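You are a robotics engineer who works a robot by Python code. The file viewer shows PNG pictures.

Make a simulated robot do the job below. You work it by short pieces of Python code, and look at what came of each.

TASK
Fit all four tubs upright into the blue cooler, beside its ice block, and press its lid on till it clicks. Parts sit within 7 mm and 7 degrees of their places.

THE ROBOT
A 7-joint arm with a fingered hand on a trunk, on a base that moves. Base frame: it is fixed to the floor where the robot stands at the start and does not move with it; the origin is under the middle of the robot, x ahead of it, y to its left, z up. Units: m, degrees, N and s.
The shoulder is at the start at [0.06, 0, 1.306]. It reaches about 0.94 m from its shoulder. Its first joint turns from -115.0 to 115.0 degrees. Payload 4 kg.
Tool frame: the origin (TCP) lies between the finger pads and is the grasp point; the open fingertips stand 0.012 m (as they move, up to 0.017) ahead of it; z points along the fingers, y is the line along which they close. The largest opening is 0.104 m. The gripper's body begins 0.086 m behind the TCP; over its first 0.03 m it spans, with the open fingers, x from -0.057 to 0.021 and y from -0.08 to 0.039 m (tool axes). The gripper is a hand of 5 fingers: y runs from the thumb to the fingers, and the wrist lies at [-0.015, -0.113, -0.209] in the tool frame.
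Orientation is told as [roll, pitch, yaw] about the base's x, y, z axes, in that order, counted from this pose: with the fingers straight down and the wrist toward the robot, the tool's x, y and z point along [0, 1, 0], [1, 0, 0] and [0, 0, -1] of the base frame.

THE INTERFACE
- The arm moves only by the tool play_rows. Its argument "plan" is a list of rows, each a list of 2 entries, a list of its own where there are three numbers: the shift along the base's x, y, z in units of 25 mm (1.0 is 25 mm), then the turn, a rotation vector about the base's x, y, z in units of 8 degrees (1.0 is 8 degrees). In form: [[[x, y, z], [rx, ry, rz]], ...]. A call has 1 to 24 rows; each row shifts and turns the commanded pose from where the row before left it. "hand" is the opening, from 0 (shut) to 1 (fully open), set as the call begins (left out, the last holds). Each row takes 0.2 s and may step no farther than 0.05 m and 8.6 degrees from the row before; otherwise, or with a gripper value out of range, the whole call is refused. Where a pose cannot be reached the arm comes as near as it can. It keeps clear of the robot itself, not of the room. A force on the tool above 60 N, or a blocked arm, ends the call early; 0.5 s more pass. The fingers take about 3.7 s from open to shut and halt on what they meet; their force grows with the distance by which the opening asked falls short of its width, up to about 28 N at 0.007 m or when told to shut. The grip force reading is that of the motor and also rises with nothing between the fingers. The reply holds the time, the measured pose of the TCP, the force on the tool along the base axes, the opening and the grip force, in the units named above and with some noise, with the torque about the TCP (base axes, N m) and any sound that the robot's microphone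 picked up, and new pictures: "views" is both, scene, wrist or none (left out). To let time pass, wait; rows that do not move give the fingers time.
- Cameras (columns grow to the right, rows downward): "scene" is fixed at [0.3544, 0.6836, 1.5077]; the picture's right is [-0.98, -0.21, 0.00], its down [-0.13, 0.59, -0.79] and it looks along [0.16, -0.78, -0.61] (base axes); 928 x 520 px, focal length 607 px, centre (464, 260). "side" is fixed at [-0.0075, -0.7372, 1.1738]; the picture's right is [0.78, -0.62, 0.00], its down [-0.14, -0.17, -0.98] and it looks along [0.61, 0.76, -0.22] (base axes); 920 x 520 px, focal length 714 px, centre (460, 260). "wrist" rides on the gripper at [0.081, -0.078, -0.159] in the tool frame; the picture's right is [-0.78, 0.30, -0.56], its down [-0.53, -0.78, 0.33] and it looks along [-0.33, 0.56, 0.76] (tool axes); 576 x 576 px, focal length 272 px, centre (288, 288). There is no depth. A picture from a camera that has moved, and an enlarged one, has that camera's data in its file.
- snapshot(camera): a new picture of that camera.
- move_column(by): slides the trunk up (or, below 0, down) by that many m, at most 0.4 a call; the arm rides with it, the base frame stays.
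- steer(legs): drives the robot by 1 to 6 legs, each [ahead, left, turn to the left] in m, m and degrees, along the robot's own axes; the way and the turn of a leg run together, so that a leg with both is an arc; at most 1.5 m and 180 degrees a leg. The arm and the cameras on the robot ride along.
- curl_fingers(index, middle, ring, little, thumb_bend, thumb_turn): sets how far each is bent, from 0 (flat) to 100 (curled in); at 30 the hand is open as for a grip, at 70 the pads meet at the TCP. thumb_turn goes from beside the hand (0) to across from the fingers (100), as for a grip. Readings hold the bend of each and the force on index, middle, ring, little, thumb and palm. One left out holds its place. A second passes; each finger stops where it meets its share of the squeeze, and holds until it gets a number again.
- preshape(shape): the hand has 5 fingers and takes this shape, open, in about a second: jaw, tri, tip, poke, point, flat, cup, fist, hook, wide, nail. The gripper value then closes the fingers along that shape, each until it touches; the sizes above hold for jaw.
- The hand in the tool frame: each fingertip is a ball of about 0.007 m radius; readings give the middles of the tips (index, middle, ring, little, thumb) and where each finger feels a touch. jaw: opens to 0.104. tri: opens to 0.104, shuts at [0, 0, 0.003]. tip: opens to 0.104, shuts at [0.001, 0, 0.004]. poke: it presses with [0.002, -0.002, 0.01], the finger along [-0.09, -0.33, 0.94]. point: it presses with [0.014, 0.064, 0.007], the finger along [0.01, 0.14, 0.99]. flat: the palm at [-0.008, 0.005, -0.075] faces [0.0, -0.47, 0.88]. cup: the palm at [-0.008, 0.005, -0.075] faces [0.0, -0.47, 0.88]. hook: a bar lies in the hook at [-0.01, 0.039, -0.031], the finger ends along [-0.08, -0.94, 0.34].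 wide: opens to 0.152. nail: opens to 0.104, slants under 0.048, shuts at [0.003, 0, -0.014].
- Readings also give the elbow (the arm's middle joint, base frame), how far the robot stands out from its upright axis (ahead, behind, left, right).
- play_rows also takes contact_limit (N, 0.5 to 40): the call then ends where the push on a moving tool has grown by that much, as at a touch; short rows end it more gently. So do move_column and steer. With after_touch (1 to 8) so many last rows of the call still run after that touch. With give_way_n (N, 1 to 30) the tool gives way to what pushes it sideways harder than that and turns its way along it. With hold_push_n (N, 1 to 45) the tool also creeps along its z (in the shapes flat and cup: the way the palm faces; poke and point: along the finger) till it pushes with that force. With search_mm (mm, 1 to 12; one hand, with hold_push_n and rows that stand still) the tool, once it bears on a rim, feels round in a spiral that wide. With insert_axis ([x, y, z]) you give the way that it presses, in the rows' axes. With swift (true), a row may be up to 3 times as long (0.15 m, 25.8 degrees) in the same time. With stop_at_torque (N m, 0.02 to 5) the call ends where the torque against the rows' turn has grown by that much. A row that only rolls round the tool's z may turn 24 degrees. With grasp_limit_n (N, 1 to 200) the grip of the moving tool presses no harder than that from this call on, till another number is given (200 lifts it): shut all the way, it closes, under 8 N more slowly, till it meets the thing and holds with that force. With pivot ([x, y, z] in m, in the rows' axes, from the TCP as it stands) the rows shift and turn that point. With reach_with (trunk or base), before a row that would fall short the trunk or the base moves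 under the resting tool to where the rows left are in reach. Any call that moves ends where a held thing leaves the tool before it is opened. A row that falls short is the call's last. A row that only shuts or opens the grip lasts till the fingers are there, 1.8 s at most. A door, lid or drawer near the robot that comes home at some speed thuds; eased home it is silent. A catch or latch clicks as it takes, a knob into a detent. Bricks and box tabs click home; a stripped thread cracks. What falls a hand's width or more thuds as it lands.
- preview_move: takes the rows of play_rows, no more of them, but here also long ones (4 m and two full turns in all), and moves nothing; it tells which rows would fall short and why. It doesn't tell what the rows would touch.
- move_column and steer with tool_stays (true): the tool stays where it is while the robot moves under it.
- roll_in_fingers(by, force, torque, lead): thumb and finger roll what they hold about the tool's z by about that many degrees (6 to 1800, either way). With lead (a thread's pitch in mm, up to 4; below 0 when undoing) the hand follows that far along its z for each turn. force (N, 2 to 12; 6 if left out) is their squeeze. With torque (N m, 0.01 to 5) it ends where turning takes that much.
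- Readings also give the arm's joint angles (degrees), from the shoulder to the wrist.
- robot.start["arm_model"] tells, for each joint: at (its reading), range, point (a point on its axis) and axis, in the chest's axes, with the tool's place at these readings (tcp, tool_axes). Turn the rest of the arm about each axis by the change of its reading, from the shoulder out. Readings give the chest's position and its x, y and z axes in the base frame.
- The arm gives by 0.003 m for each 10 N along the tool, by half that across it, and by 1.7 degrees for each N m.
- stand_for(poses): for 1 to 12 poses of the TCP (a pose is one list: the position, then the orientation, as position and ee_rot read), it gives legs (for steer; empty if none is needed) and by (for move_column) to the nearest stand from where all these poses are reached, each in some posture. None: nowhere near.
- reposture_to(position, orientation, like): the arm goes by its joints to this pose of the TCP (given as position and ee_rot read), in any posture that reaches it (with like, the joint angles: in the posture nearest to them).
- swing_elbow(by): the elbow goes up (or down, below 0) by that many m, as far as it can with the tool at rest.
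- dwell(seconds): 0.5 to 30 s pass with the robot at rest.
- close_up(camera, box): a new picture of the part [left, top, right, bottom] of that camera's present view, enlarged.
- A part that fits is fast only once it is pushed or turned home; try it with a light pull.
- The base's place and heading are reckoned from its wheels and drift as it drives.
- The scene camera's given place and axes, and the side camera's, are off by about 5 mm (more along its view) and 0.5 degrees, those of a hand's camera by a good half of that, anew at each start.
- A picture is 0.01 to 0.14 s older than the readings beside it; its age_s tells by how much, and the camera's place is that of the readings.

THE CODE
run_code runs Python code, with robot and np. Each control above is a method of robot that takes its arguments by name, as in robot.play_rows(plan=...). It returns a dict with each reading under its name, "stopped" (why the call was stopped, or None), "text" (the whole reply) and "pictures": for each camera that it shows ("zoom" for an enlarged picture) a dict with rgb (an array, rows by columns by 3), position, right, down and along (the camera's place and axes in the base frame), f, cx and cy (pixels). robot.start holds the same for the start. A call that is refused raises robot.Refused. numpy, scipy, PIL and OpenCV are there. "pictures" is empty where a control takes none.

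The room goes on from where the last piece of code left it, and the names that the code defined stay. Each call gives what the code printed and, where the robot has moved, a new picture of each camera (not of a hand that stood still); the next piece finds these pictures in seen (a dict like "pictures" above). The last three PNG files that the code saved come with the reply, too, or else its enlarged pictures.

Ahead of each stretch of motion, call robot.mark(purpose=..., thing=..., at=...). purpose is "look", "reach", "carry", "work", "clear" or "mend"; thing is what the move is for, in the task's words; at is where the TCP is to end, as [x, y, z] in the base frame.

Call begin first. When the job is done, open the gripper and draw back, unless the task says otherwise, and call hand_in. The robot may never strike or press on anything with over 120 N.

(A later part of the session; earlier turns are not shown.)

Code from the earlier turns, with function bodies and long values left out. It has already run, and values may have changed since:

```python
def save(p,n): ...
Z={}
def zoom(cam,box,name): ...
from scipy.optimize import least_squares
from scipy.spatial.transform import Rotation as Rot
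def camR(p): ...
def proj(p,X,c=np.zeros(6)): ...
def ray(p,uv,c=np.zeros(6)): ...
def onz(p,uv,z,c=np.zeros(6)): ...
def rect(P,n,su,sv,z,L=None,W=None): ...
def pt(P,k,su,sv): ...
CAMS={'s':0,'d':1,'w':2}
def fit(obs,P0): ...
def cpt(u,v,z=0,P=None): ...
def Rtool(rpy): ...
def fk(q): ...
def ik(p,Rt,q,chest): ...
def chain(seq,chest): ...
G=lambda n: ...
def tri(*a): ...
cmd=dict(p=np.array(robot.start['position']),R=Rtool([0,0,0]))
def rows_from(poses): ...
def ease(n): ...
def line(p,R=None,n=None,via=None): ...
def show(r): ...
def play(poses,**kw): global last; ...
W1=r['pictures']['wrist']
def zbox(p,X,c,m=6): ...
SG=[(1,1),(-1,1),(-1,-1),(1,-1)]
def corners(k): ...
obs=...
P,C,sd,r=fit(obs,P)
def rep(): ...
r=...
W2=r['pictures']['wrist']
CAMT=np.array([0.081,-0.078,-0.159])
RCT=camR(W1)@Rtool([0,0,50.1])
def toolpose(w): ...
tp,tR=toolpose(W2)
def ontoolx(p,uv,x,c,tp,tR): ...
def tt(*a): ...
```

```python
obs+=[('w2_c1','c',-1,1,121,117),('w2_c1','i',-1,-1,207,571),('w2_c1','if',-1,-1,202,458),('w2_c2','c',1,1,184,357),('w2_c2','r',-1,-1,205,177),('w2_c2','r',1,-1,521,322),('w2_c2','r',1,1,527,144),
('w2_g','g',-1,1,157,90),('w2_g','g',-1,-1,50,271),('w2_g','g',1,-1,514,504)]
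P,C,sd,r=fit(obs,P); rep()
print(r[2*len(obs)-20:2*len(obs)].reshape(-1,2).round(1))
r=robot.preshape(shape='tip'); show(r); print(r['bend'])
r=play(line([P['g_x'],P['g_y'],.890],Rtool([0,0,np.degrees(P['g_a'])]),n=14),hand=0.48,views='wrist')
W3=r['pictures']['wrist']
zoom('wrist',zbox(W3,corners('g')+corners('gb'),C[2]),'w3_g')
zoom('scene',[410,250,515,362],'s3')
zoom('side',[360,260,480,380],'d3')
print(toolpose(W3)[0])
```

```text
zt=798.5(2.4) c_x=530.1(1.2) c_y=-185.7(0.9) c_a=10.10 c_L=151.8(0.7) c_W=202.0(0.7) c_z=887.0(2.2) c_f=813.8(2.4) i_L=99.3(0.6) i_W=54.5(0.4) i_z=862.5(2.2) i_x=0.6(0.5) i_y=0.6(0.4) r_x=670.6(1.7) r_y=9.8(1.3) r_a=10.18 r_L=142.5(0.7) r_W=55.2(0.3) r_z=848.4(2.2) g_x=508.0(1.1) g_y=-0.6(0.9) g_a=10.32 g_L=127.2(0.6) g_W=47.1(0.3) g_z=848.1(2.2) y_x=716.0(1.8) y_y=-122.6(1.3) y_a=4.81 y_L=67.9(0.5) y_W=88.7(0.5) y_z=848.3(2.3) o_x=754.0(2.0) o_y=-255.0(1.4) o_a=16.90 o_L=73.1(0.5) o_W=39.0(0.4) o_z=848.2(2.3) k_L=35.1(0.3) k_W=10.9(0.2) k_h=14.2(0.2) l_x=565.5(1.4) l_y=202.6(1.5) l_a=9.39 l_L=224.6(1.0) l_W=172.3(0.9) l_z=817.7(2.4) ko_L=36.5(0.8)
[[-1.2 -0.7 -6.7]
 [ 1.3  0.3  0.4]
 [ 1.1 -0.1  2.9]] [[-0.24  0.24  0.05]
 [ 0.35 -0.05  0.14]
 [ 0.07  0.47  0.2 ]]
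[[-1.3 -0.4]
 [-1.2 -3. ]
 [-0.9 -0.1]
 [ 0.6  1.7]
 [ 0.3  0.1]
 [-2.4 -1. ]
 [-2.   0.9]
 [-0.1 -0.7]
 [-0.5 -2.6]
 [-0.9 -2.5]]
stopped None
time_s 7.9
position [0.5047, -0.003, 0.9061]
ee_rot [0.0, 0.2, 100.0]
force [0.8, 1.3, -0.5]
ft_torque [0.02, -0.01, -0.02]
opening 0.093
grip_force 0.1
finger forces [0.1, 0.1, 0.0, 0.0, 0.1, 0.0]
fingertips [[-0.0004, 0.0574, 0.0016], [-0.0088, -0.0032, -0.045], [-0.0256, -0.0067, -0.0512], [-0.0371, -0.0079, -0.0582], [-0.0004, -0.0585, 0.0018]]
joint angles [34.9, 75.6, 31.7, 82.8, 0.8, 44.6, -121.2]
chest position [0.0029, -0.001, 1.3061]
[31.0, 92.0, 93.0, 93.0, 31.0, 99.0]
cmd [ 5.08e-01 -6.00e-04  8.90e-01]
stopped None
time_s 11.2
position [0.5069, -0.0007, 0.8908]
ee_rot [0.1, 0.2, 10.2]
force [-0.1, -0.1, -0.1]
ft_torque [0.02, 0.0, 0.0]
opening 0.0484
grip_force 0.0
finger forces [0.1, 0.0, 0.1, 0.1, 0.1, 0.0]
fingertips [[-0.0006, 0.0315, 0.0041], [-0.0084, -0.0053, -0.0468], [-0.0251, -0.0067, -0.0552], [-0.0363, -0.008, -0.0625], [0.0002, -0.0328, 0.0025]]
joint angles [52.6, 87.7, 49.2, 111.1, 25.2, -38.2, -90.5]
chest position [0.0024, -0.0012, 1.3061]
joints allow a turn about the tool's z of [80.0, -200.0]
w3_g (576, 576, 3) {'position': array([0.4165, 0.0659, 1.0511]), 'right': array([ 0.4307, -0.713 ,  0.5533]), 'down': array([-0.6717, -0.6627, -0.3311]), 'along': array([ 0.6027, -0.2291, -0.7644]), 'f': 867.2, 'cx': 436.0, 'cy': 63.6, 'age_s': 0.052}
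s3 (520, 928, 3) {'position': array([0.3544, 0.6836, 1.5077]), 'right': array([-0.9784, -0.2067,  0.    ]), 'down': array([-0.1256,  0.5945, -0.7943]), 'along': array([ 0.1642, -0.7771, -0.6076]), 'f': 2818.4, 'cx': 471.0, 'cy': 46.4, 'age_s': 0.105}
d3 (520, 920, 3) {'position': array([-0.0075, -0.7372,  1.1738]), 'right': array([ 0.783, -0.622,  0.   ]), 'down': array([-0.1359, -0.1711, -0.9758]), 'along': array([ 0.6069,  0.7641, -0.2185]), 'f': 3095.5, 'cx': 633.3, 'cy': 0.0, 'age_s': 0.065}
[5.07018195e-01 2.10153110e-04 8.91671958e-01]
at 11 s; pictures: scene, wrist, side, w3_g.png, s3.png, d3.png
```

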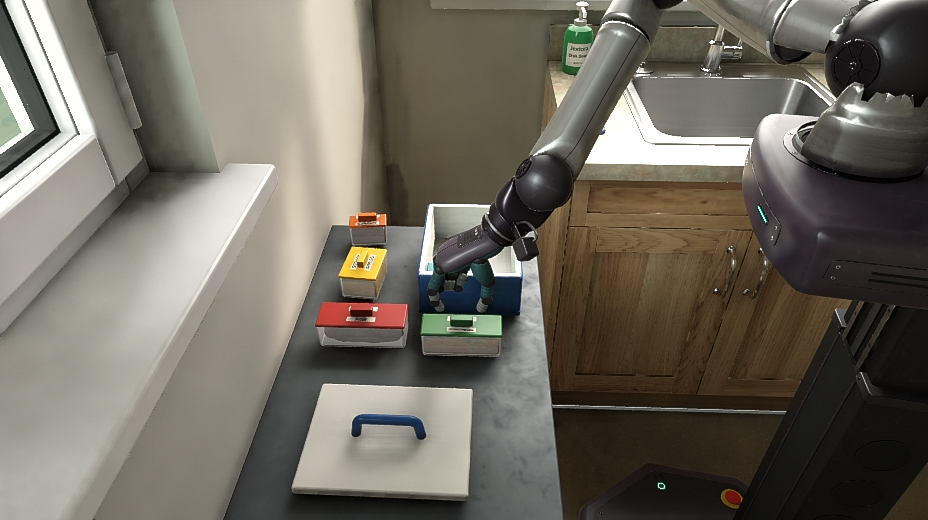

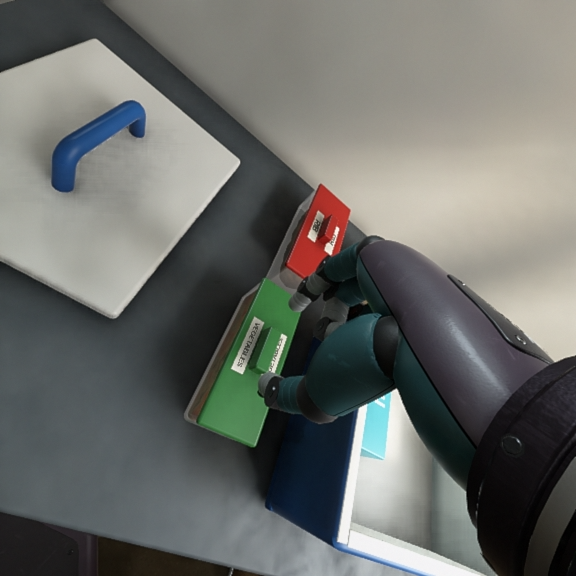

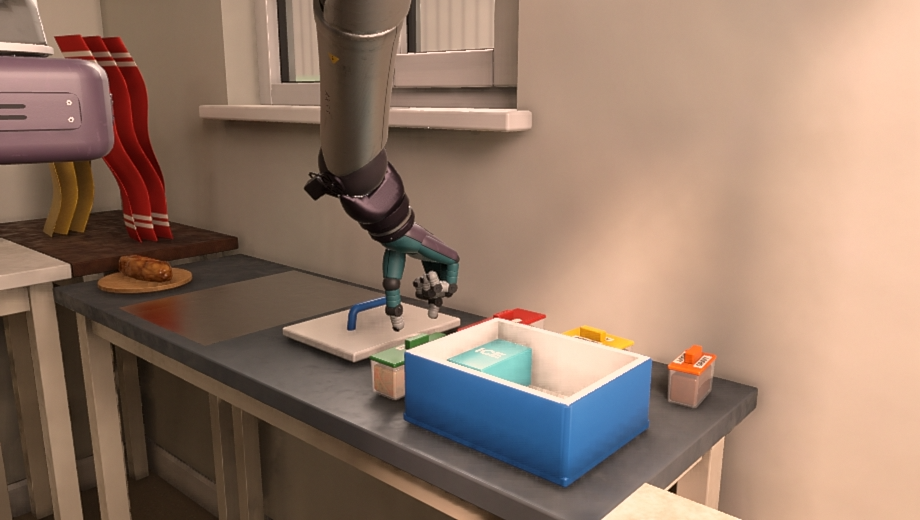

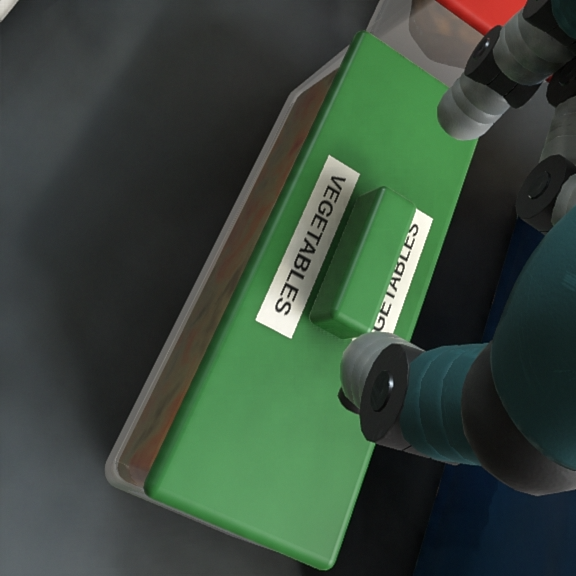

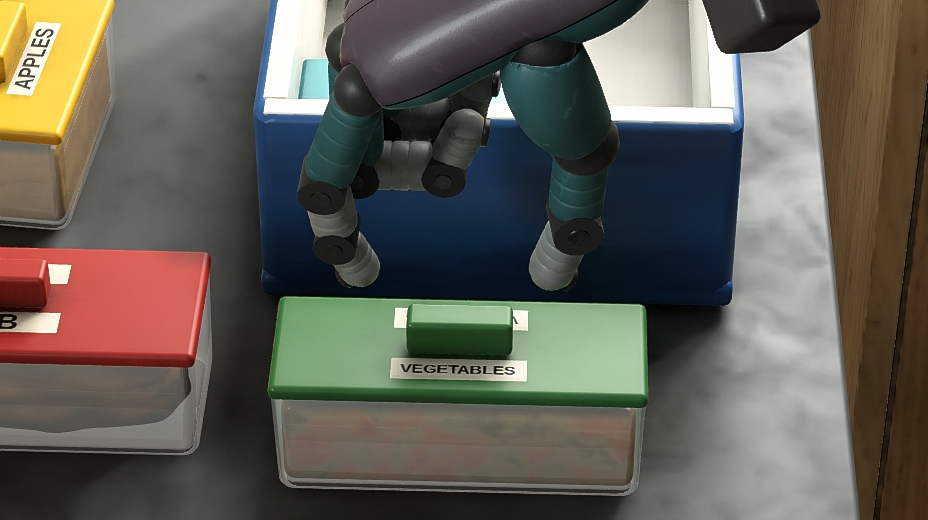

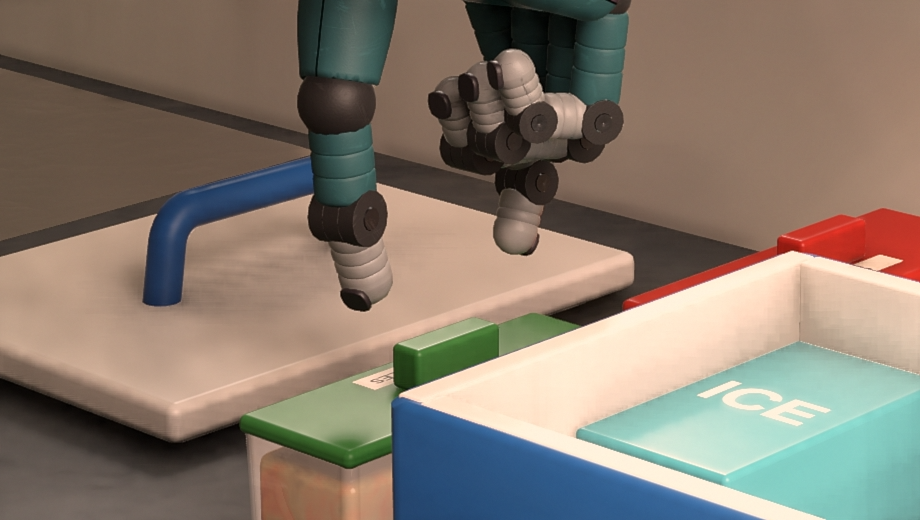

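```python
import cv2
def lab(P,n,su,sv,outer):
    return rect(P,n,su,sv,P[n+'_z'],P[n+'_lbL'],2*P[n+('_lbb' if outer else '_lba')])
P.update(g_lbL=.045,g_lba=.008,g_lbb=.018,r_lbL=.045,r_lba=.008,r_lbb=.018)
lobs=[('s_g','g',1,1,0,339,216),('s_g','g',-1,1,0,572,222),('s_g','g',-1,1,1,572,257),('s_g','g',1,1,1,336,252),('s_g','g',1,-1,1,346,130),('s_g','g',1,-1,0,343,163),('s_g','g',-1,-1,1,574,135),('s_g','g',-1,-1,0,574,169),
('w_g','g',1,1,1,279,130),('w_g','g',-1,1,1,172,231),('w_g','g',-1,1,0,220,255),('w_g','g',1,-1,0,386,190),('w_g','g',1,-1,1,428,212),('w_g','g',-1,-1,1,334,314),('w_g','g',-1,-1,0,288,291),
('w1_gr','g',-1,1,1,132,230),('w1_gr','g',-1,1,0,139,250),('w1_gr','g',1,1,1,225,226),('w1_gr','g',-1,-1,0,153,280),('w1_gr','g',-1,-1,1,162,301),('w1_gr','g',1,-1,0,243,272),('w1_gr','g',1,-1,1,252,291),
('w2_g','g',-1,1,1,296,194),('w2_g','g',-1,1,0,279,230),('w2_g','g',1,1,1,444,276),('w2_g','g',-1,-1,0,252,286),('w2_g','g',-1,-1,1,233,325),('w2_g','g',1,-1,1,399,410),
('w3_g','g',1,1,1,329,155),('w3_g','g',1,1,0,360,173),('w3_g','g',-1,1,0,291,338),('w3_g','g',-1,1,1,255,320),('w3_g','g',1,-1,1,433,218),
('s_r','r',1,1,0,336,204),('s_r','r',-1,1,0,572,210),('s_r','r',-1,1,1,565,246),('s_r','r',1,1,1,327,239),('s_r','r',-1,-1,1,591,124),('s_r','r',-1,-1,0,584,158),('s_r','r',1,-1,0,351,152),
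('w_r','r',1,1,1,283,144),('w_r','r',-1,1,1,209,216),('w_r','r',-1,1,0,245,239),('w_r','r',1,-1,0,364,198),('w_r','r',1,-1,1,398,219),('w_r','r',-1,-1,1,333,294),('w_r','r',-1,-1,0,298,271),
('w2_c2','r',-1,1,1,353,78),('w2_c2','r',-1,1,0,348,111),('w2_c2','r',1,1,1,445,128),('w2_c2','r',-1,-1,0,341,161),('w2_c2','r',-1,-1,1,336,195),('w2_c2','r',1,-1,1,434,243),('w2_c2','r',1,-1,0,437,209)]
tips=[('d2',W2,[0,-.0211,.003],492,223),('d2',W2,[.0063,.0213,.0042],378,204),('w2_g',W2,[.0063,.0213,.0042],467,160),
('d3',W3,[0,-.0326,.0026],366,283),('d3',W3,[-.0004,.0316,.004],516,231),('s3',W3,[0,-.0326,.0026],553,268),('s3',W3,[-.0004,.0316,.004],358,265),('w3_g',W3,[-.0004,.0316,.004],465,112)]
def shot(im): return 0 if im[1]=='_' else int(im[1])
def fit2(P0):
    keys=list(P0);n=len(keys)
    def unpack(x): return dict(zip(keys,x[:n])), x[n:n+18].reshape(3,6), x[n+18:].reshape(4,3)
    def res(x):
        P,C,E=unpack(x); r=[]
        def one(im,X,u,v,s,off=True):
            p=Z[im]
            if im[0]=='w' and off: X=X-E[shot(im)]
            d=np.linalg.norm(X-p['position']); sig=max(s*p['f']/d,1.0)
            r.extend((proj(p,X,C[CAMS[im[0]]])[0]-[u,v])/sig)
        for im,k,su,sv,o,u,v in lobs: one(im,lab(P,k,su,sv,o),u,v,.0002)
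        for im,W,t,u,v in tips:
            tp,tR=toolpose(W); X=tp+tR@np.array(t)
            one(im,X+(E[shot(im)] if im[0]!='w' else 0),u,v,.0005,False)
        for im,k,su,sv,u,v in obs: one(im,pt(P,k,su,sv),u,v,.0015 if k[-1]=='b' else .0005 if k[0]=='c' else .0009)
        for i,s in enumerate([1,1,.55]):
            r+=list(C[i,:3]/(np.array([.003,.003,.005])*s))+list(C[i,3:]/(np.radians(.35)*s))
        r+=[(P['i_x']-.001)/.002,(P['i_y']-.001)/.002]+list(E.ravel()/.0005)
        return np.array(r)
    s=least_squares(res,np.r_[[P0[k] for k in keys],C.ravel(),np.zeros(12)],loss='soft_l1',x_scale='jac')
    sd=np.sqrt(np.diag(np.linalg.pinv(s.jac.T@s.jac)))
    return (*unpack(s.x),dict(zip(keys,sd)),res(s.x))
P,C,E,sd,r=fit2(P); rep(); print((E*1000).round(2))
print(np.sqrt(np.mean(r[:2*len(lobs)]**2)), r[2*len(lobs):2*len(lobs)+16].round(1))
```

```text
zt=800.6(1.0) c_x=527.9(0.5) c_y=-186.0(0.5) c_a=10.04 c_L=151.0(0.4) c_W=200.8(0.5) c_z=889.0(0.6) c_f=816.3(0.9) i_L=99.2(0.6) i_W=53.8(0.5) i_z=864.7(0.7) i_x=0.3(0.6) i_y=0.8(0.4) r_x=668.2(0.7) r_y=8.3(0.6) r_a=10.07 r_L=141.4(0.7) r_W=54.7(0.4) r_z=851.3(0.6) g_x=506.2(0.5) g_y=-2.0(0.4) g_a=10.22 g_L=126.4(0.5) g_W=46.8(0.4) g_z=851.1(0.6) y_x=713.0(0.8) y_y=-123.5(0.7) y_a=4.73 y_L=67.6(0.7) y_W=88.2(0.6) y_z=850.8(0.7) o_x=750.7(1.0) o_y=-255.2(0.8) o_a=16.90 o_L=72.9(0.8) o_W=38.8(0.6) o_z=850.6(0.8) k_L=35.0(0.4) k_W=10.9(0.3) k_h=13.2(0.2) l_x=563.7(0.8) l_y=200.1(0.9) l_a=9.34 l_L=223.8(0.9) l_W=172.1(1.0) l_z=819.4(0.8) ko_L=36.3(1.2) g_lbL=45.9(0.1) g_lba=7.5(0.1) g_lbb=17.5(0.1) r_lbL=46.0(0.2) r_lba=7.5(0.1) r_lbb=17.5(0.1)
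[[-0.  -2.2 -3.6]
 [-0.8 -1.2  3. ]
 [-1.4 -0.3  2.3]] [[-0.26  0.18  0.01]
 [ 0.4  -0.13  0.12]
 [ 0.08  0.24  0.18]]
[[-0.22  0.19 -0.24]
 [ 0.58 -0.28  0.2 ]
 [-0.59 -0.1   0.09]
 [ 0.21  0.14 -0.15]]
0.7177316397709727 [ 0.   0.1 -0.7  0.4 -0.7 -1.8  0.2 -3.   0.7  2.4  0.1 -1.1  1.4  0.2
  0.5  1.5]
at 11 s; pictures: none, as the robot has not moved
```

```python
OFF=np.array([-.0008,.0009,.0015])
r=play(line(np.array([P['g_x'],P['g_y'],.8628])-OFF,n=5),contact_limit=4,views='wrist')
print(toolpose(r['pictures']['wrist'])[0])
zoom('wrist',[225,270,345,390],'w4_pre')
def still(n): return [(cmd['p'].copy(),cmd['R'].copy())]*n
if not r['stopped']:
    r=play(still(3),hand=0,grasp_limit_n=18,views='wrist')
    W4=r['pictures']['wrist']
    zoom('wrist',zbox(W4,corners('g')+corners('gb'),C[2]),'w4_g')
    zoom('side',[370,300,470,375],'d4')
```

```text
cmd [ 0.507  -0.0029  0.8613]
stopped None
time_s 12.9
position [0.507, -0.0027, 0.863]
ee_rot [0.1, 0.2, 10.2]
force [0.3, 0.9, -0.5]
ft_torque [-0.04, 0.02, 0.01]
opening 0.0484
grip_force 0.0
finger forces [0.0, 0.1, 0.0, 0.0, 0.0, 0.0]
fingertips [[-0.0006, 0.0315, 0.0041], [-0.0084, -0.0053, -0.0468], [-0.0251, -0.0067, -0.0552], [-0.0363, -0.008, -0.0625], [0.0002, -0.0328, 0.0025]]
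joint angles [53.0, 92.1, 48.1, 108.2, 21.8, -38.0, -90.9]
chest position [0.0017, -0.0002, 1.3036]
joints allow a turn about the tool's z of [50.0, -200.0]
[ 0.50674584 -0.0017244   0.86404139]
w4_pre (576, 576, 3) {'position': array([0.4161, 0.0642, 1.0233]), 'right': array([ 0.4317, -0.7111,  0.555 ]), 'down': array([-0.6707, -0.6645, -0.3297]), 'along': array([ 0.6032, -0.23  , -0.7637]), 'f': 1308.0, 'cx': 302.4, 'cy': 86.4, 'age_s': 0.041}
cmd [ 0.507  -0.0029  0.8613]
stopped None
time_s 15.2
position [0.5069, -0.0029, 0.8628]
ee_rot [0.0, 0.2, 10.2]
force [-0.4, 0.4, 0.4]
ft_torque [-0.02, -0.02, -0.07]
opening 0.0297
grip_force 18.3
finger forces [16.3, 0.0, 0.0, 0.1, 16.3, 0.1]
fingertips [[0.0013, 0.021, 0.0037], [-0.0096, -0.0032, -0.0584], [-0.0247, -0.0056, -0.0636], [-0.0367, -0.0058, -0.0695], [0.0001, -0.0225, 0.0028]]
joint angles [53.1, 92.2, 48.1, 108.2, 21.7, -38.2, -91.0]
chest position [0.0018, -0.0002, 1.3036]
mean force [-0.19, -0.25, -0.06]
touch [[0.0008, 0.0174, 0.0029], None, None, None, [0.0002, -0.0185, 0.0023]]
joints allow a turn about the tool's z of [50.0, -200.0]
w4_g (576, 576, 3) {'position': array([0.416 , 0.0642, 1.0231]), 'right': array([ 0.4304, -0.7117,  0.5551]), 'down': array([-0.6715, -0.6635, -0.3301]), 'along': array([ 0.6033, -0.2308, -0.7635]), 'f': 784.8, 'cx': 377.3, 'cy': 95.0, 'age_s': 0.028}
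d4 (520, 920, 3) {'position': array([-0.0075, -0.7372,  1.1738]), 'right': array([ 0.783, -0.622,  0.   ]), 'down': array([-0.1359, -0.1711, -0.9758]), 'along': array([ 0.6069,  0.7641, -0.2185]), 'f': 4952.8, 'cx': 737.3, 'cy': -277.3, 'age_s': 0.108}
at 15 s; pictures: scene, wrist, side, w4_pre.png, w4_g.png, d4.png
```

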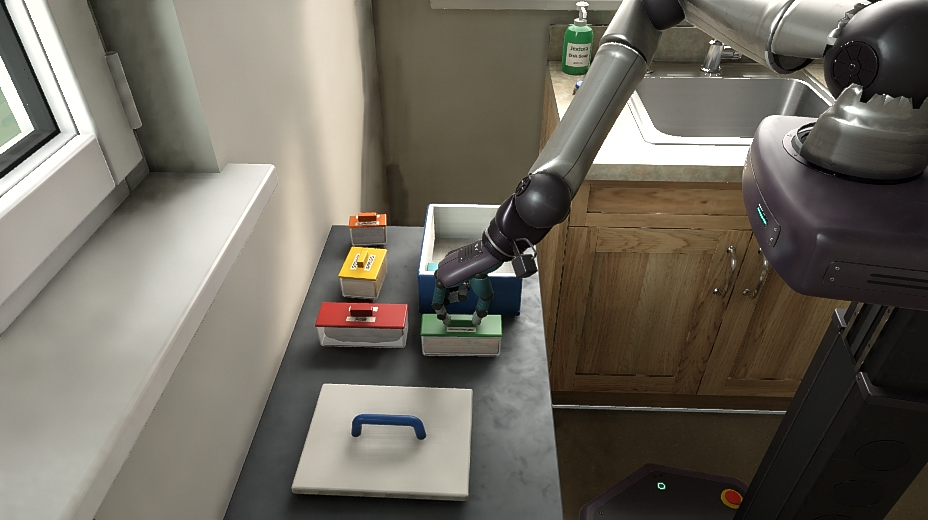

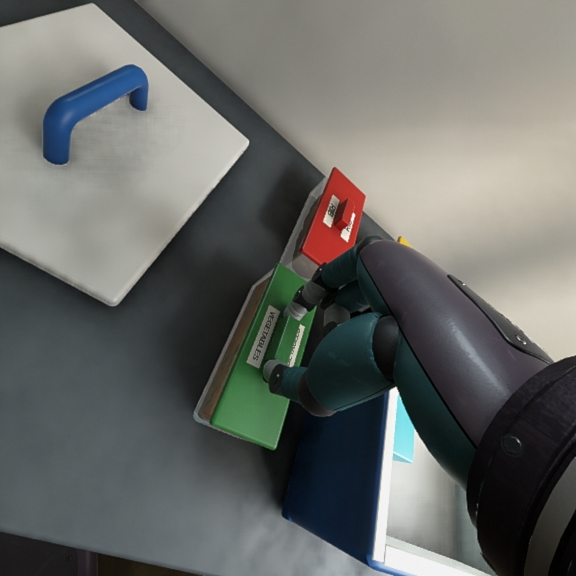

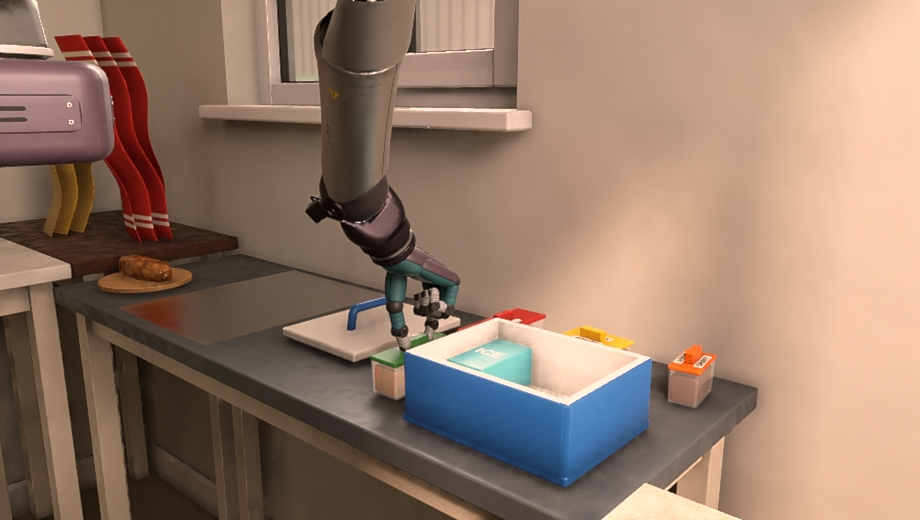

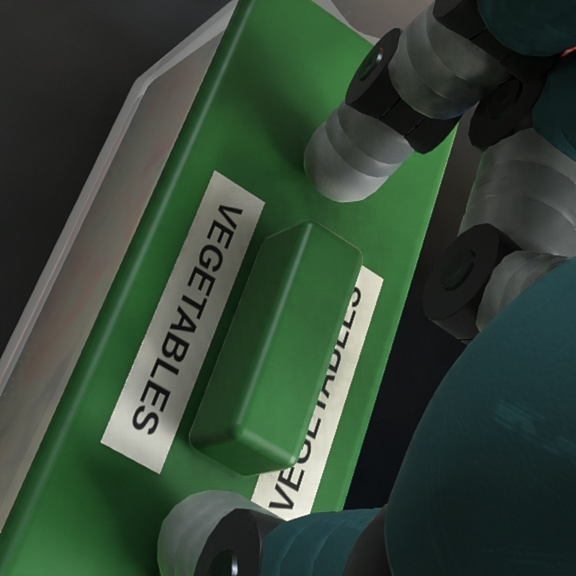

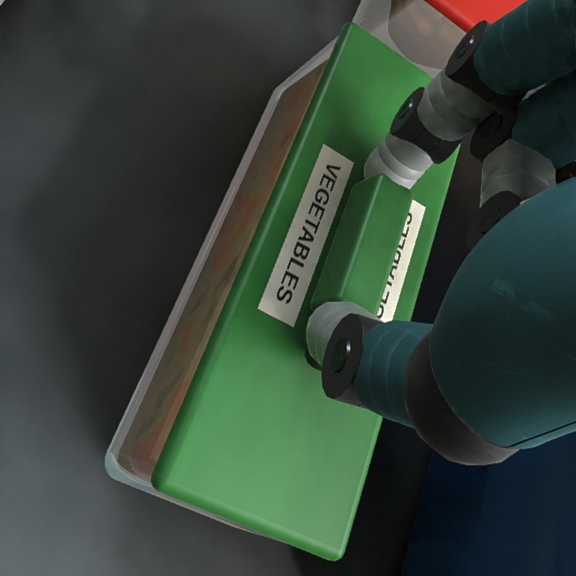

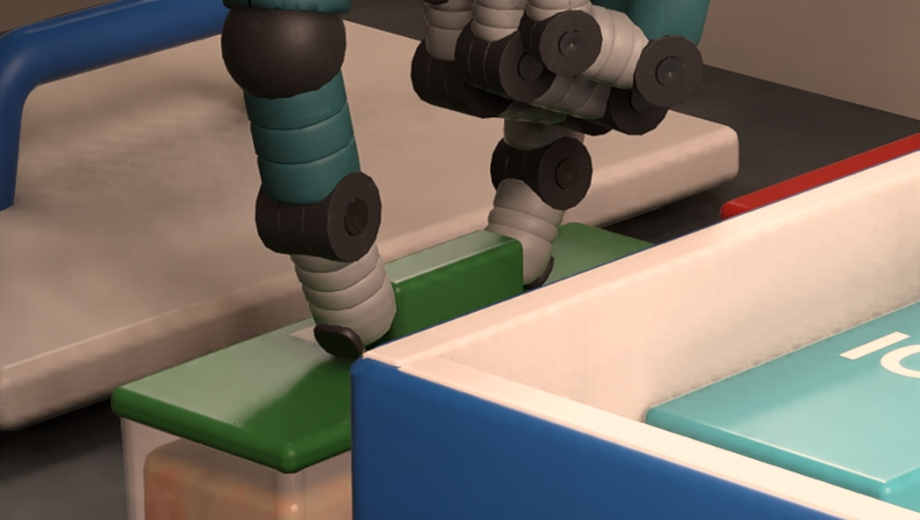

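```python
def arc(p1,R1,zup,n=24,turn_from=0.28,rad=0.02):
    p0=cmd['p']; p1=np.array(p1,float); a=np.array([p0[0],p0[1],zup]); d=(p1-a)/np.linalg.norm(p1-a)
    a0=a-[0,0,rad]; a1=a+d*rad*1.5
    path=[p0+(a0-p0)*t for t in np.linspace(0,1,20)]+[(1-t)**2*a0+2*t*(1-t)*a+t*t*a1 for t in np.linspace(0,1,20)[1:]]+[a1+(p1-a1)*t for t in np.linspace(0,1,20)[1:]]
    path=np.array(path); s=np.r_[0,np.cumsum(np.linalg.norm(np.diff(path,axis=0),axis=1))]; s/=s[-1]
    rv=Rot.from_matrix(R1@cmd['R'].T).as_rotvec(); out=[]
    e=ease(n); i0=int(np.searchsorted(e,turn_from)); w=np.r_[np.zeros(i0),ease(n-i0)]
    for t,ww in zip(e,w):
        out.append((np.array([np.interp(t,s,path[:,k]) for k in range(3)]),Rot.from_rotvec(rv*ww).as_matrix()@cmd['R']))
    return out
tG=cpt(.0256,.1356,.879)
robot.mark(purpose='carry',thing='green vegetables tub',at=list(map(float,tG)))
ps=arc(np.r_[tG[:2],.962]-OFF,Rtool([0,0,100.1]),.975)
print(robot.preview_move(plan=rows_from(ps))['text'])
r=play(ps,views='wrist'); W5=r['pictures']['wrist']; print(toolpose(W5)[0],tG)
zoom('wrist',[150,230,400,480],'w5_a')
zoom('scene',[440,215,540,295],'s5')
zoom('side',[395,285,555,415],'d5')
```

```text
every row is in reach
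fingertips at the last pose, as now bent (base frame): [[0.469, -0.139, 0.958], [0.483, -0.161, 1.02], [0.5, -0.161, 1.026], [0.511, -0.159, 1.032], [0.478, -0.182, 0.959]]
cmd [ 0.4734 -0.1609  0.9605]
stopped None
time_s 20.4
position [0.4748, -0.1605, 0.9623]
ee_rot [0.0, -0.2, 100.2]
force [0.1, 0.0, -1.2]
ft_torque [-0.03, 0.02, 0.02]
opening 0.0293
grip_force 17.7
finger forces [16.1, 0.0, 0.0, 0.0, 16.1, 0.0]
fingertips [[0.0013, 0.021, 0.0037], [-0.0091, -0.0019, -0.0579], [-0.0255, -0.0041, -0.0651], [-0.0369, -0.0047, -0.0707], [0.0007, -0.0223, 0.0028]]
joint angles [47.5, 68.1, 25.4, 79.3, 3.8, 61.1, -134.6]
chest position [0.0031, -0.001, 1.307]
touch [[0.0012, 0.0182, 0.0042], None, None, None, [0.0008, -0.0183, 0.0029]]
joints allow a turn about the tool's z of [360.0, -100.0]
[ 0.47466472 -0.1603584   0.96197017] [ 0.47262732 -0.16001415  0.879     ]
w5_a (576, 576, 3) {'position': array([ 0.4085, -0.2521,  1.1205]), 'right': array([0.7118, 0.4258, 0.5586]), 'down': array([ 0.6631, -0.6695, -0.3346]), 'along': array([ 0.2314,  0.6087, -0.759 ]), 'f': 627.8, 'cx': 318.0, 'cy': 133.6, 'age_s': 0.052}
s5 (520, 928, 3) {'position': array([0.3544, 0.6836, 1.5077]), 'right': array([-0.9784, -0.2067,  0.    ]), 'down': array([-0.1256,  0.5945, -0.7943]), 'along': array([ 0.1642, -0.7771, -0.6076]), 'f': 3945.8, 'cx': 295.0, 'cy': 292.5, 'age_s': 0.072}
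d5 (520, 920, 3) {'position': array([-0.0075, -0.7372,  1.1738]), 'right': array([ 0.783, -0.622,  0.   ]), 'down': array([-0.1359, -0.1711, -0.9758]), 'along': array([ 0.6069,  0.7641, -0.2185]), 'f': 2857.4, 'cx': 400.0, 'cy': -100.0, 'age_s': 0.099}
at 20 s; pictures: scene, wrist, side, w5_a.png, s5.png, d5.png
```

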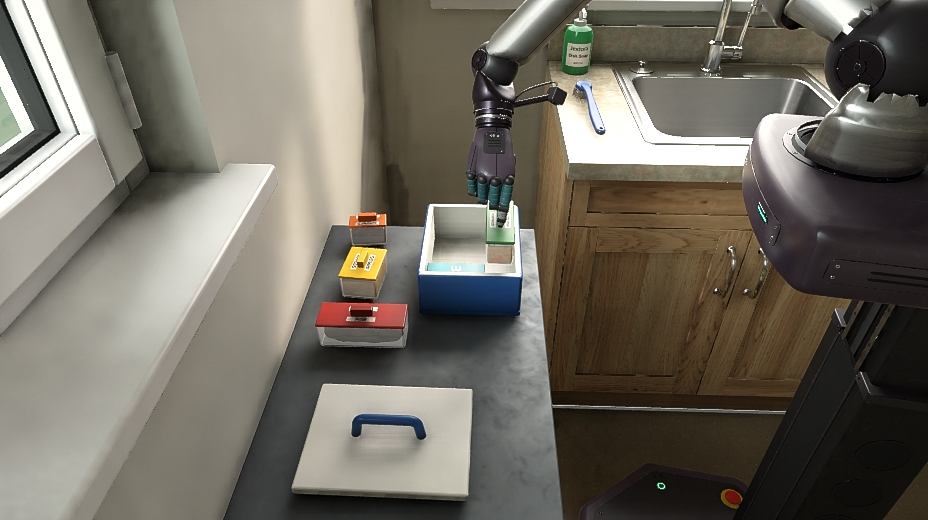

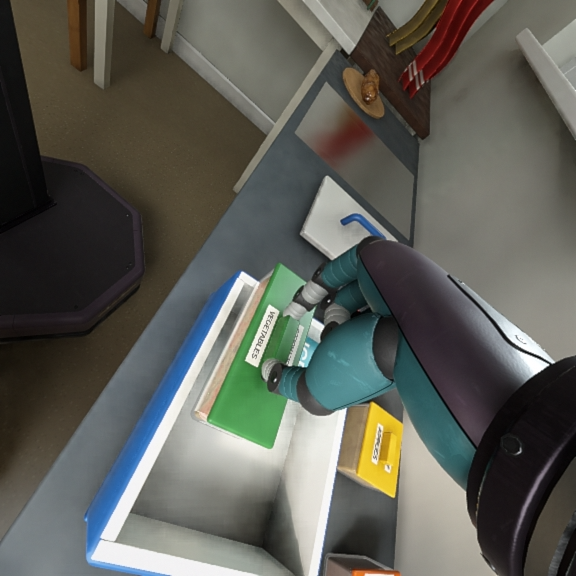

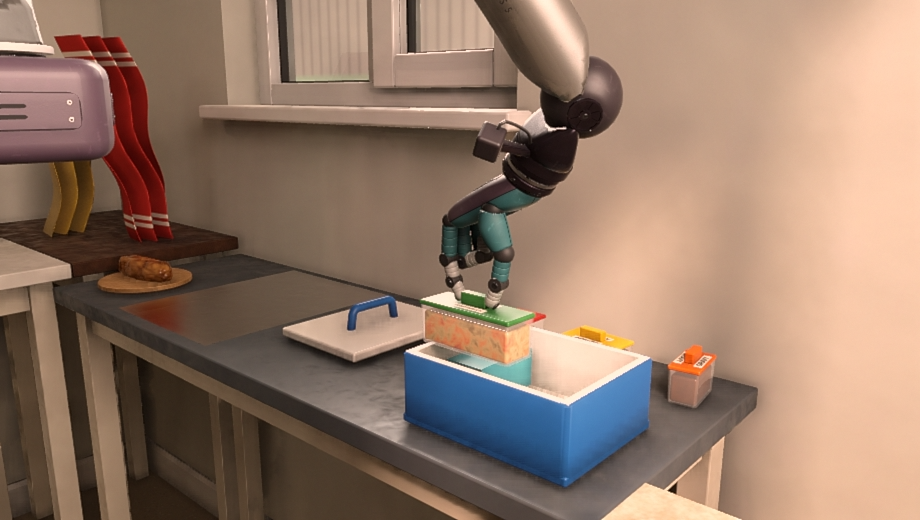

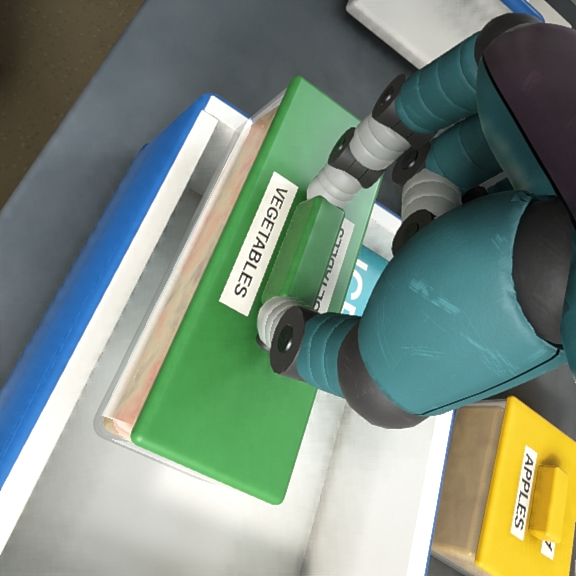

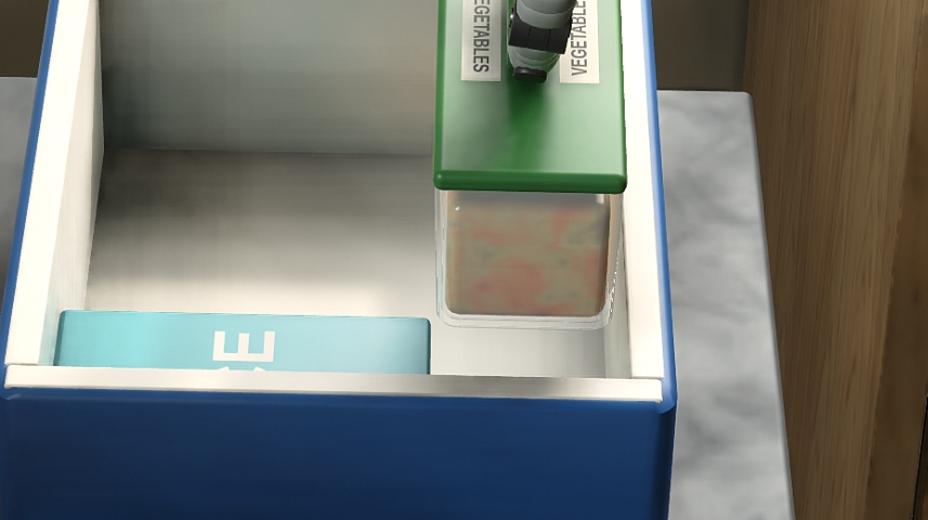

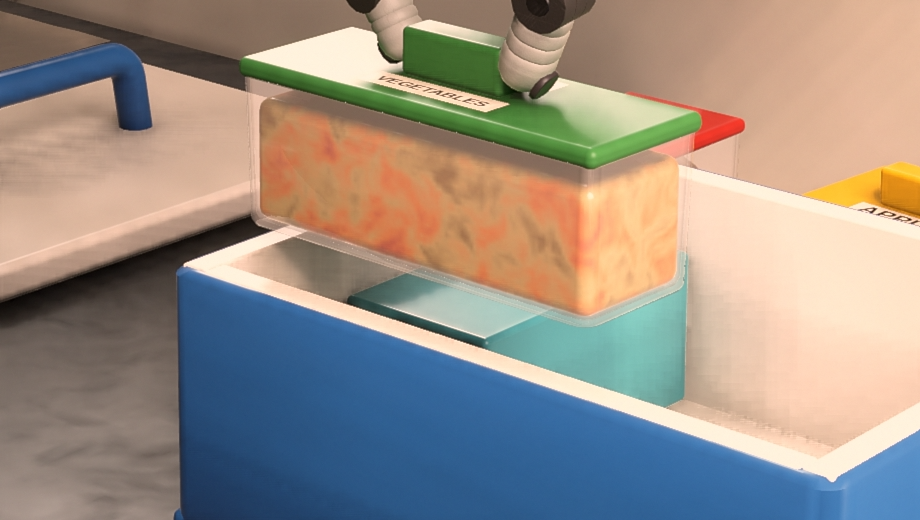

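```python
DIM=dict(g=(P['g_L'],P['g_W']),r=(P['r_L'],P['r_W']),y=(P['y_W'],P['y_L']),o=(P['o_L'],P['o_W']))
def LB(sx,sy,outer): return [sx*.023,sy*(.0175 if outer else .0075),0]
def LC(n,sx,sy): return [sx*DIM[n][0]/2,sy*DIM[n][1]/2,-.0006]
def BC(n,sx,sy): return [sx*(DIM[n][0]/2-.0035),sy*(DIM[n][1]/2-.0035),-.0505]
def cc(im): return C[CAMS[im[0]]]
def fitpose(o,p0,yaw,wshift=None):
    def res(x):
        R=Rot.from_euler('xyz',x[3:6],degrees=True).as_matrix(); r=[]
        for im,X,u,v,s in o:
            p=Z[im]; Y=x[:3]+R@np.array(X)-(x[6:9] if im[0]=='w' else 0); d=np.linalg.norm(Y-p['position'])
            r+=list((proj(p,Y,cc(im))[0]-[u,v])/max(1,s*.001*p['f']/d))
        return np.r_[r,(x[6:9]-(0 if wshift is None else wshift))/.0006]
    s=least_squares(res,np.r_[p0,0,0,yaw,0,0,0],loss='soft_l1',x_scale='jac')
    print('pose',(s.x[:3]*1000).round(1),s.x[3:6].round(2),'wshift',(s.x[6:]*1000).round(1),'rms',np.sqrt(np.mean(s.fun**2)).round(2))
    return s.x
def tocool(X):
    a=P['c_a']; d=np.array(X[:2])-[P['c_x'],P['c_y']]
    return (np.array([d[0]*np.cos(a)+d[1]*np.sin(a)+P['c_L']/2,-d[0]*np.sin(a)+d[1]*np.cos(a)+P['c_W']/2,X[2]])*1000).round(1)
o5=[('w5_a',LB(1,1,1),275,171,.2),('w5_a',LB(1,1,0),298,187,.2),('w5_a',LB(-1,1,0),247,316,.2),('w5_a',LB(-1,1,1),219,301,.2),('w5_a',LB(1,-1,1),354,223,.2),
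('s5',LB(1,1,1),599,84,.2),('s5',LB(1,1,0),559,82,.2),('s5',LB(1,-1,0),501,81,.2),('s5',LB(1,-1,1),461,80,.2),
('d5',LB(1,1,1),365,82,.4),('d5',LB(-1,1,1),485,113,.3),('d5',LB(-1,1,0),510,104,.3),
('w5_a',LC('g',1,1),298,74,.7),('w5_a',LC('g',-1,1),131,440,.7),('w5_a',LC('g',-1,-1),281,506,.7),('s5',LC('g',1,-1),433,176,.7),('s5',LC('g',1,1),627,181,.7),
('d5',LC('g',1,1),239,59,.7),('d5',LC('g',-1,1),592,153,.7),('d5',LC('g',-1,-1),703,112,.7),
('s5',BC('g',1,-1),442,326,1),('s5',BC('g',1,1),606,331,1),('d5',BC('g',-1,1),587,328,1),('d5',BC('g',1,1),254,226,1),('w5_a',BC('g',-1,1),96,437,1)]
x=fitpose(o5,[.474,-.16,.95],100); print(tocool(x[:3]))
print('B by wrist',tocool(onz(Z['w5_a'],(218,121),P['c_z'],C[2])),'C',tocool(onz(W5,(114.5,541),P['c_z'],C[2])),'B scene',tocool(onz(Z['s5'],(632,379),P['c_z'],C[0])),'ice',tocool(onz(Z['s5'],(430,340),P['i_z'],C[0])))
o4=[('w4_g',LB(1,1,1),324,144,.2),('w4_g',LB(1,1,0),354,163,.2),('w4_g',LB(-1,1,0),293,327,.2),('w4_g',LB(-1,1,1),257,309,.2),('w4_g',LB(1,-1,1),425,208,.2),('w4_g',LC('g',1,1),350,21,.7),('w4_g',LC('g',-1,1),151,485,.7),('w4_g',LC('g',-1,-1),341,563,.7)]
fitpose(o4,[.5,0,.85],10); x5=fitpose([o for o in o5 if o[0][0]=='w' and o[-1]<1],[.474,-.16,.95],100); print(tocool(x5[:3]))
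```

```text
pose [ 474.  -160.4  950.4] [3.000e-02 4.000e-01 9.937e+01] wshift [0.2 0.8 0.2] rms 1.05
[ 26.9 135.  950.4]
B by wrist [-5.000e-01  1.995e+02  8.890e+02] C [3.00e-01 3.00e-01 8.89e+02] B scene [-2.00e-01  2.01e+02  8.89e+02] ice [ 50.9 155.3 864.7]
pose [505.7  -1.9 852.2] [ 0.16  0.27 10.76] wshift [-0.  0.  0.] rms 0.44
pose [ 473.9 -161.1  949.8] [ 9.100e-01 -9.000e-02  9.964e+01] wshift [-0.  0.  0.] rms 0.56
[ 26.7 134.3 949.8]
at 20 s; pictures: none, as the robot has not moved
```

```python
np.set_printoptions(suppress=True)
def duv(u,v,z=0):
    a=P['c_a']; return np.array([u*np.cos(a)-v*np.sin(a),u*np.sin(a)+v*np.cos(a),z])/1000
def Rz(a): return Rot.from_euler('z',a,degrees=True).as_matrix()
def lower(d,R=None,n=10,k=2):
    R=cmd['R'] if R is None else R; rv=Rot.from_matrix(R@cmd['R'].T).as_rotvec(); out=[]
    for i,s in enumerate(ease(n)):
        w=min(1,(i+1)/k); out.append((cmd['p']+np.r_[d[:2]*w,d[2]*s],Rot.from_rotvec(rv*w).as_matrix()@cmd['R']))
    return out
r=play(lower(duv(-1.3,.5,-54),Rz(.55)@cmd['R']),contact_limit=3,views='wrist'); W6=r['pictures']['wrist']; print(toolpose(W6)[0])
zoom('wrist',[150,230,400,480],'w6_a')
zoom('scene',[440,215,540,295],'s6')
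zoom('side',[395,305,555,405],'d6')
```

```text
cmd [ 0.4721 -0.1606  0.9065]
stopped None
time_s 23.1
position [0.4714, -0.1594, 0.9079]
ee_rot [0.1, -0.3, 100.6]
force [0.5, 0.0, -2.5]
ft_torque [0.01, -0.01, 0.02]
opening 0.0294
grip_force 17.7
finger forces [16.4, 0.1, 0.1, 0.0, 16.5, 0.0]
fingertips [[0.0013, 0.021, 0.0037], [-0.0091, -0.0019, -0.0579], [-0.0255, -0.0041, -0.0651], [-0.0369, -0.0047, -0.0707], [0.0007, -0.0223, 0.0028]]
joint angles [46.6, 75.5, 24.3, 75.4, 2.3, 58.5, -136.5]
chest position [0.0032, -0.001, 1.307]
touch [[0.001, 0.0178, 0.004], None, None, None, [0.0009, -0.018, 0.003]]
joints allow a turn about the tool's z of [170.0, -90.0]
[ 0.47175781 -0.15877022  0.90756586]
w6_a (576, 576, 3) {'position': array([ 0.4072, -0.2513,  1.0663]), 'right': array([0.7108, 0.4315, 0.5556]), 'down': array([ 0.6674, -0.6631, -0.3388]), 'along': array([ 0.2223,  0.6117, -0.7593]), 'f': 627.8, 'cx': 318.0, 'cy': 133.6, 'age_s': 0.033}
s6 (520, 928, 3) {'position': array([0.3544, 0.6836, 1.5077]), 'right': array([-0.9784, -0.2067,  0.    ]), 'down': array([-0.1256,  0.5945, -0.7943]), 'along': array([ 0.1642, -0.7771, -0.6076]), 'f': 3945.8, 'cx': 295.0, 'cy': 292.5, 'age_s': 0.12}
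d6 (520, 920, 3) {'position': array([-0.0075, -0.7372,  1.1738]), 'right': array([ 0.783, -0.622,  0.   ]), 'down': array([-0.1359, -0.1711, -0.9758]), 'along': array([ 0.6069,  0.7641, -0.2185]), 'f': 3714.6, 'cx': 382.0, 'cy': -234.0, 'age_s': 0.08}
at 23 s; pictures: scene, wrist, side, w6_a.png, s6.png, d6.png
```

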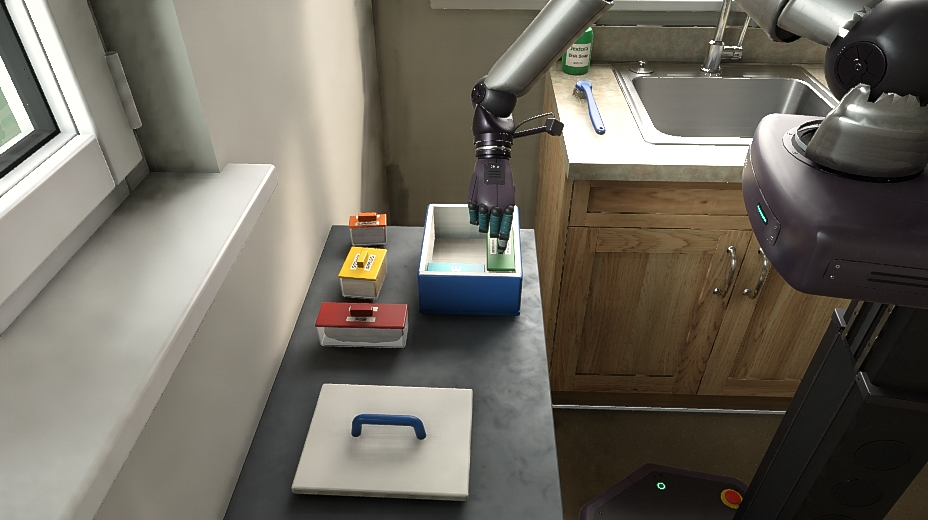

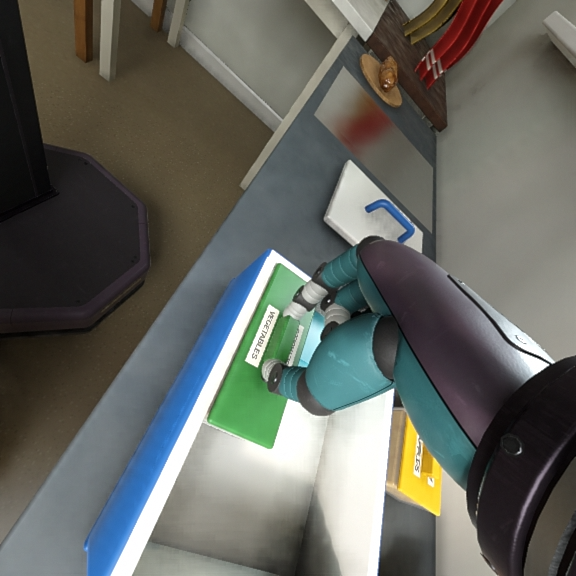

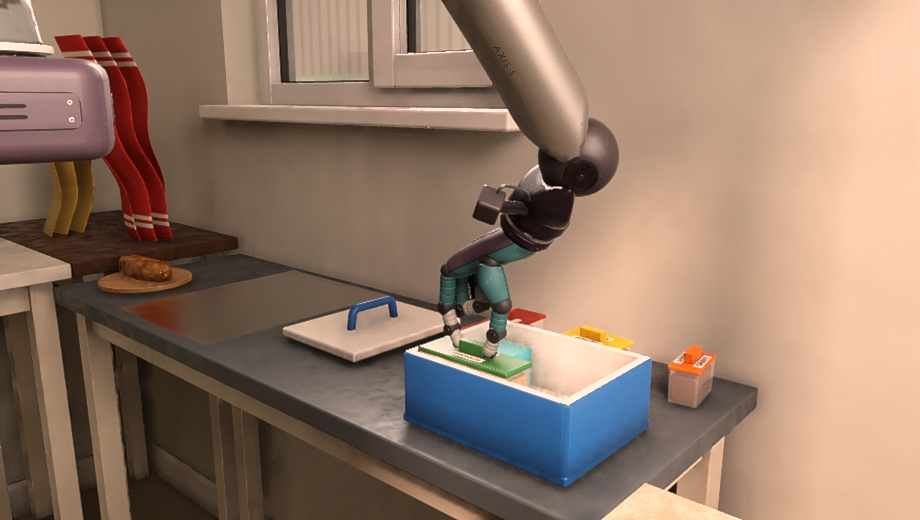

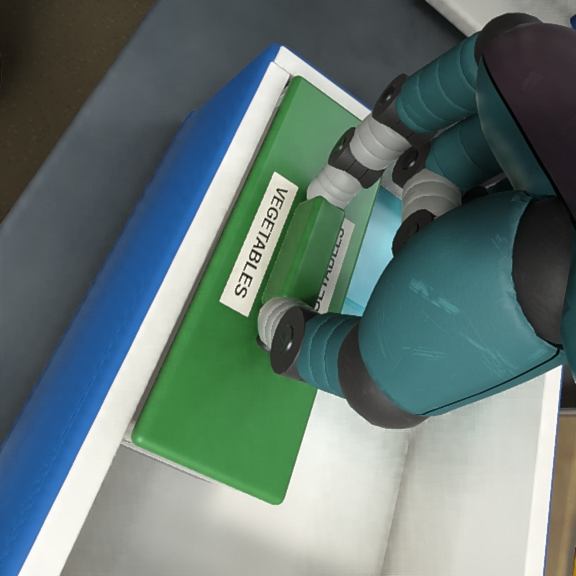

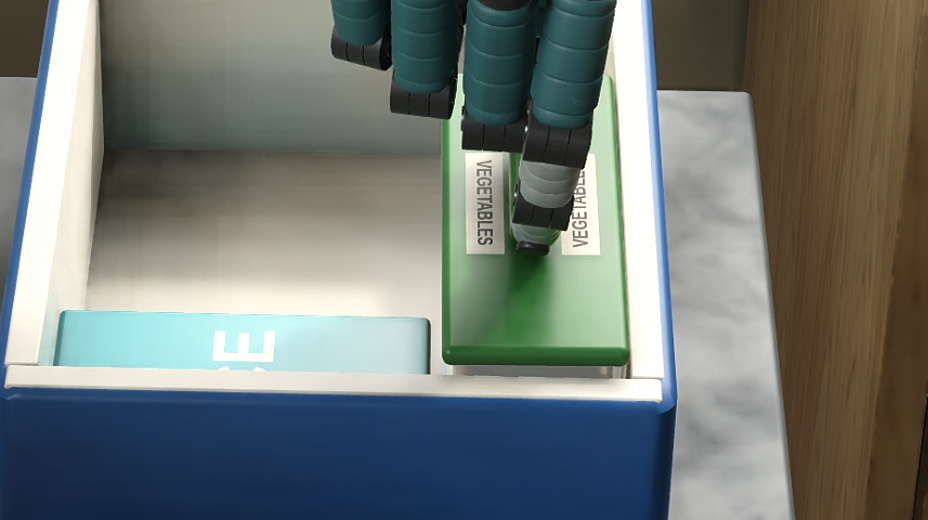

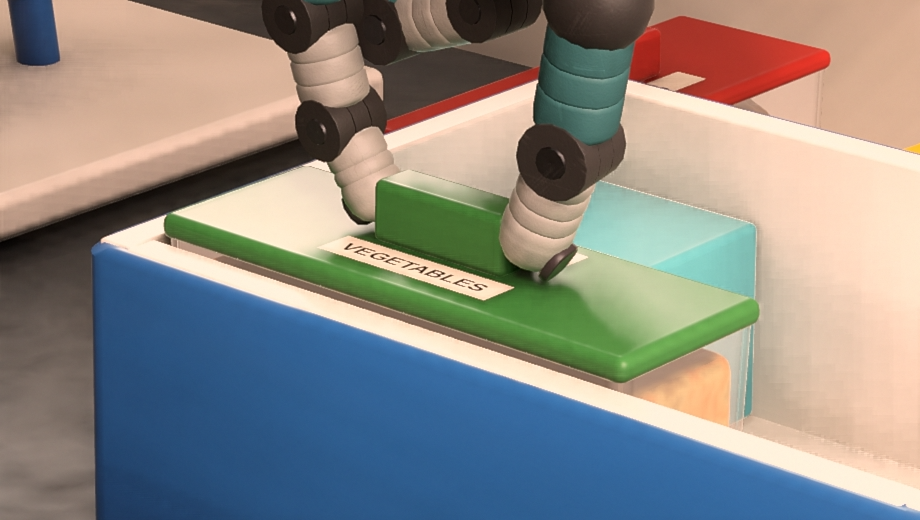

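```python
o6=[('w6_a',LB(1,1,1),275,171,.2),('w6_a',LB(1,1,0),298,187,.2),('w6_a',LB(-1,1,0),247,317,.2),('w6_a',LB(-1,1,1),219,301,.2),('w6_a',LB(1,-1,1),354,224,.2),
('s6',LB(1,1,1),600,255,.2),('s6',LB(1,1,0),561,255,.2),('s6',LB(1,-1,0),505,255,.2),('s6',LB(1,-1,1),466,254,.2),('s6',LB(-1,1,1),595,154,.2),
('d6',LB(1,1,1),317,249,.3),('d6',LB(-1,1,1),482,300,.2),('d6',LB(-1,1,0),515,288,.2),('d6',LB(1,1,0),348,237,.3),
('w6_a',LC('g',1,1),298,74,.7),('w6_a',LC('g',-1,1),131,440,.7),('w6_a',LC('g',-1,-1),281,506,.7),('s6',LC('g',1,-1),443,351,.7),('s6',LC('g',1,1),630,354,.7),
('d6',LC('g',1,1),163,215,.7),('d6',LC('g',-1,1),622,362,.7),('d6',LC('g',-1,-1),760,299,.7),('d6',LC('g',1,-1),308,165,.7)]
x=fitpose(o6,[.474,-.16,.9],100); print(tocool(x[:3]))
print('B by wrist',tocool(onz(Z['w6_a'],(291,73),P['c_z']-x[8],C[2])+x[6:]),tocool(onz(Z['w6_a'],(122,440),P['c_z']-x[8],C[2])+x[6:]))
```

```text
pose [ 471.5 -160.5  895.7] [  0.7   -0.04 100.05] wshift [ 0.6 -0.8  0. ] rms 0.69
[ 24.4 135.3 895.7]
B by wrist [  0.3 201.7 889. ] [  0.4  71.7 889. ]
at 23 s; pictures: none, as the robot has not moved
```

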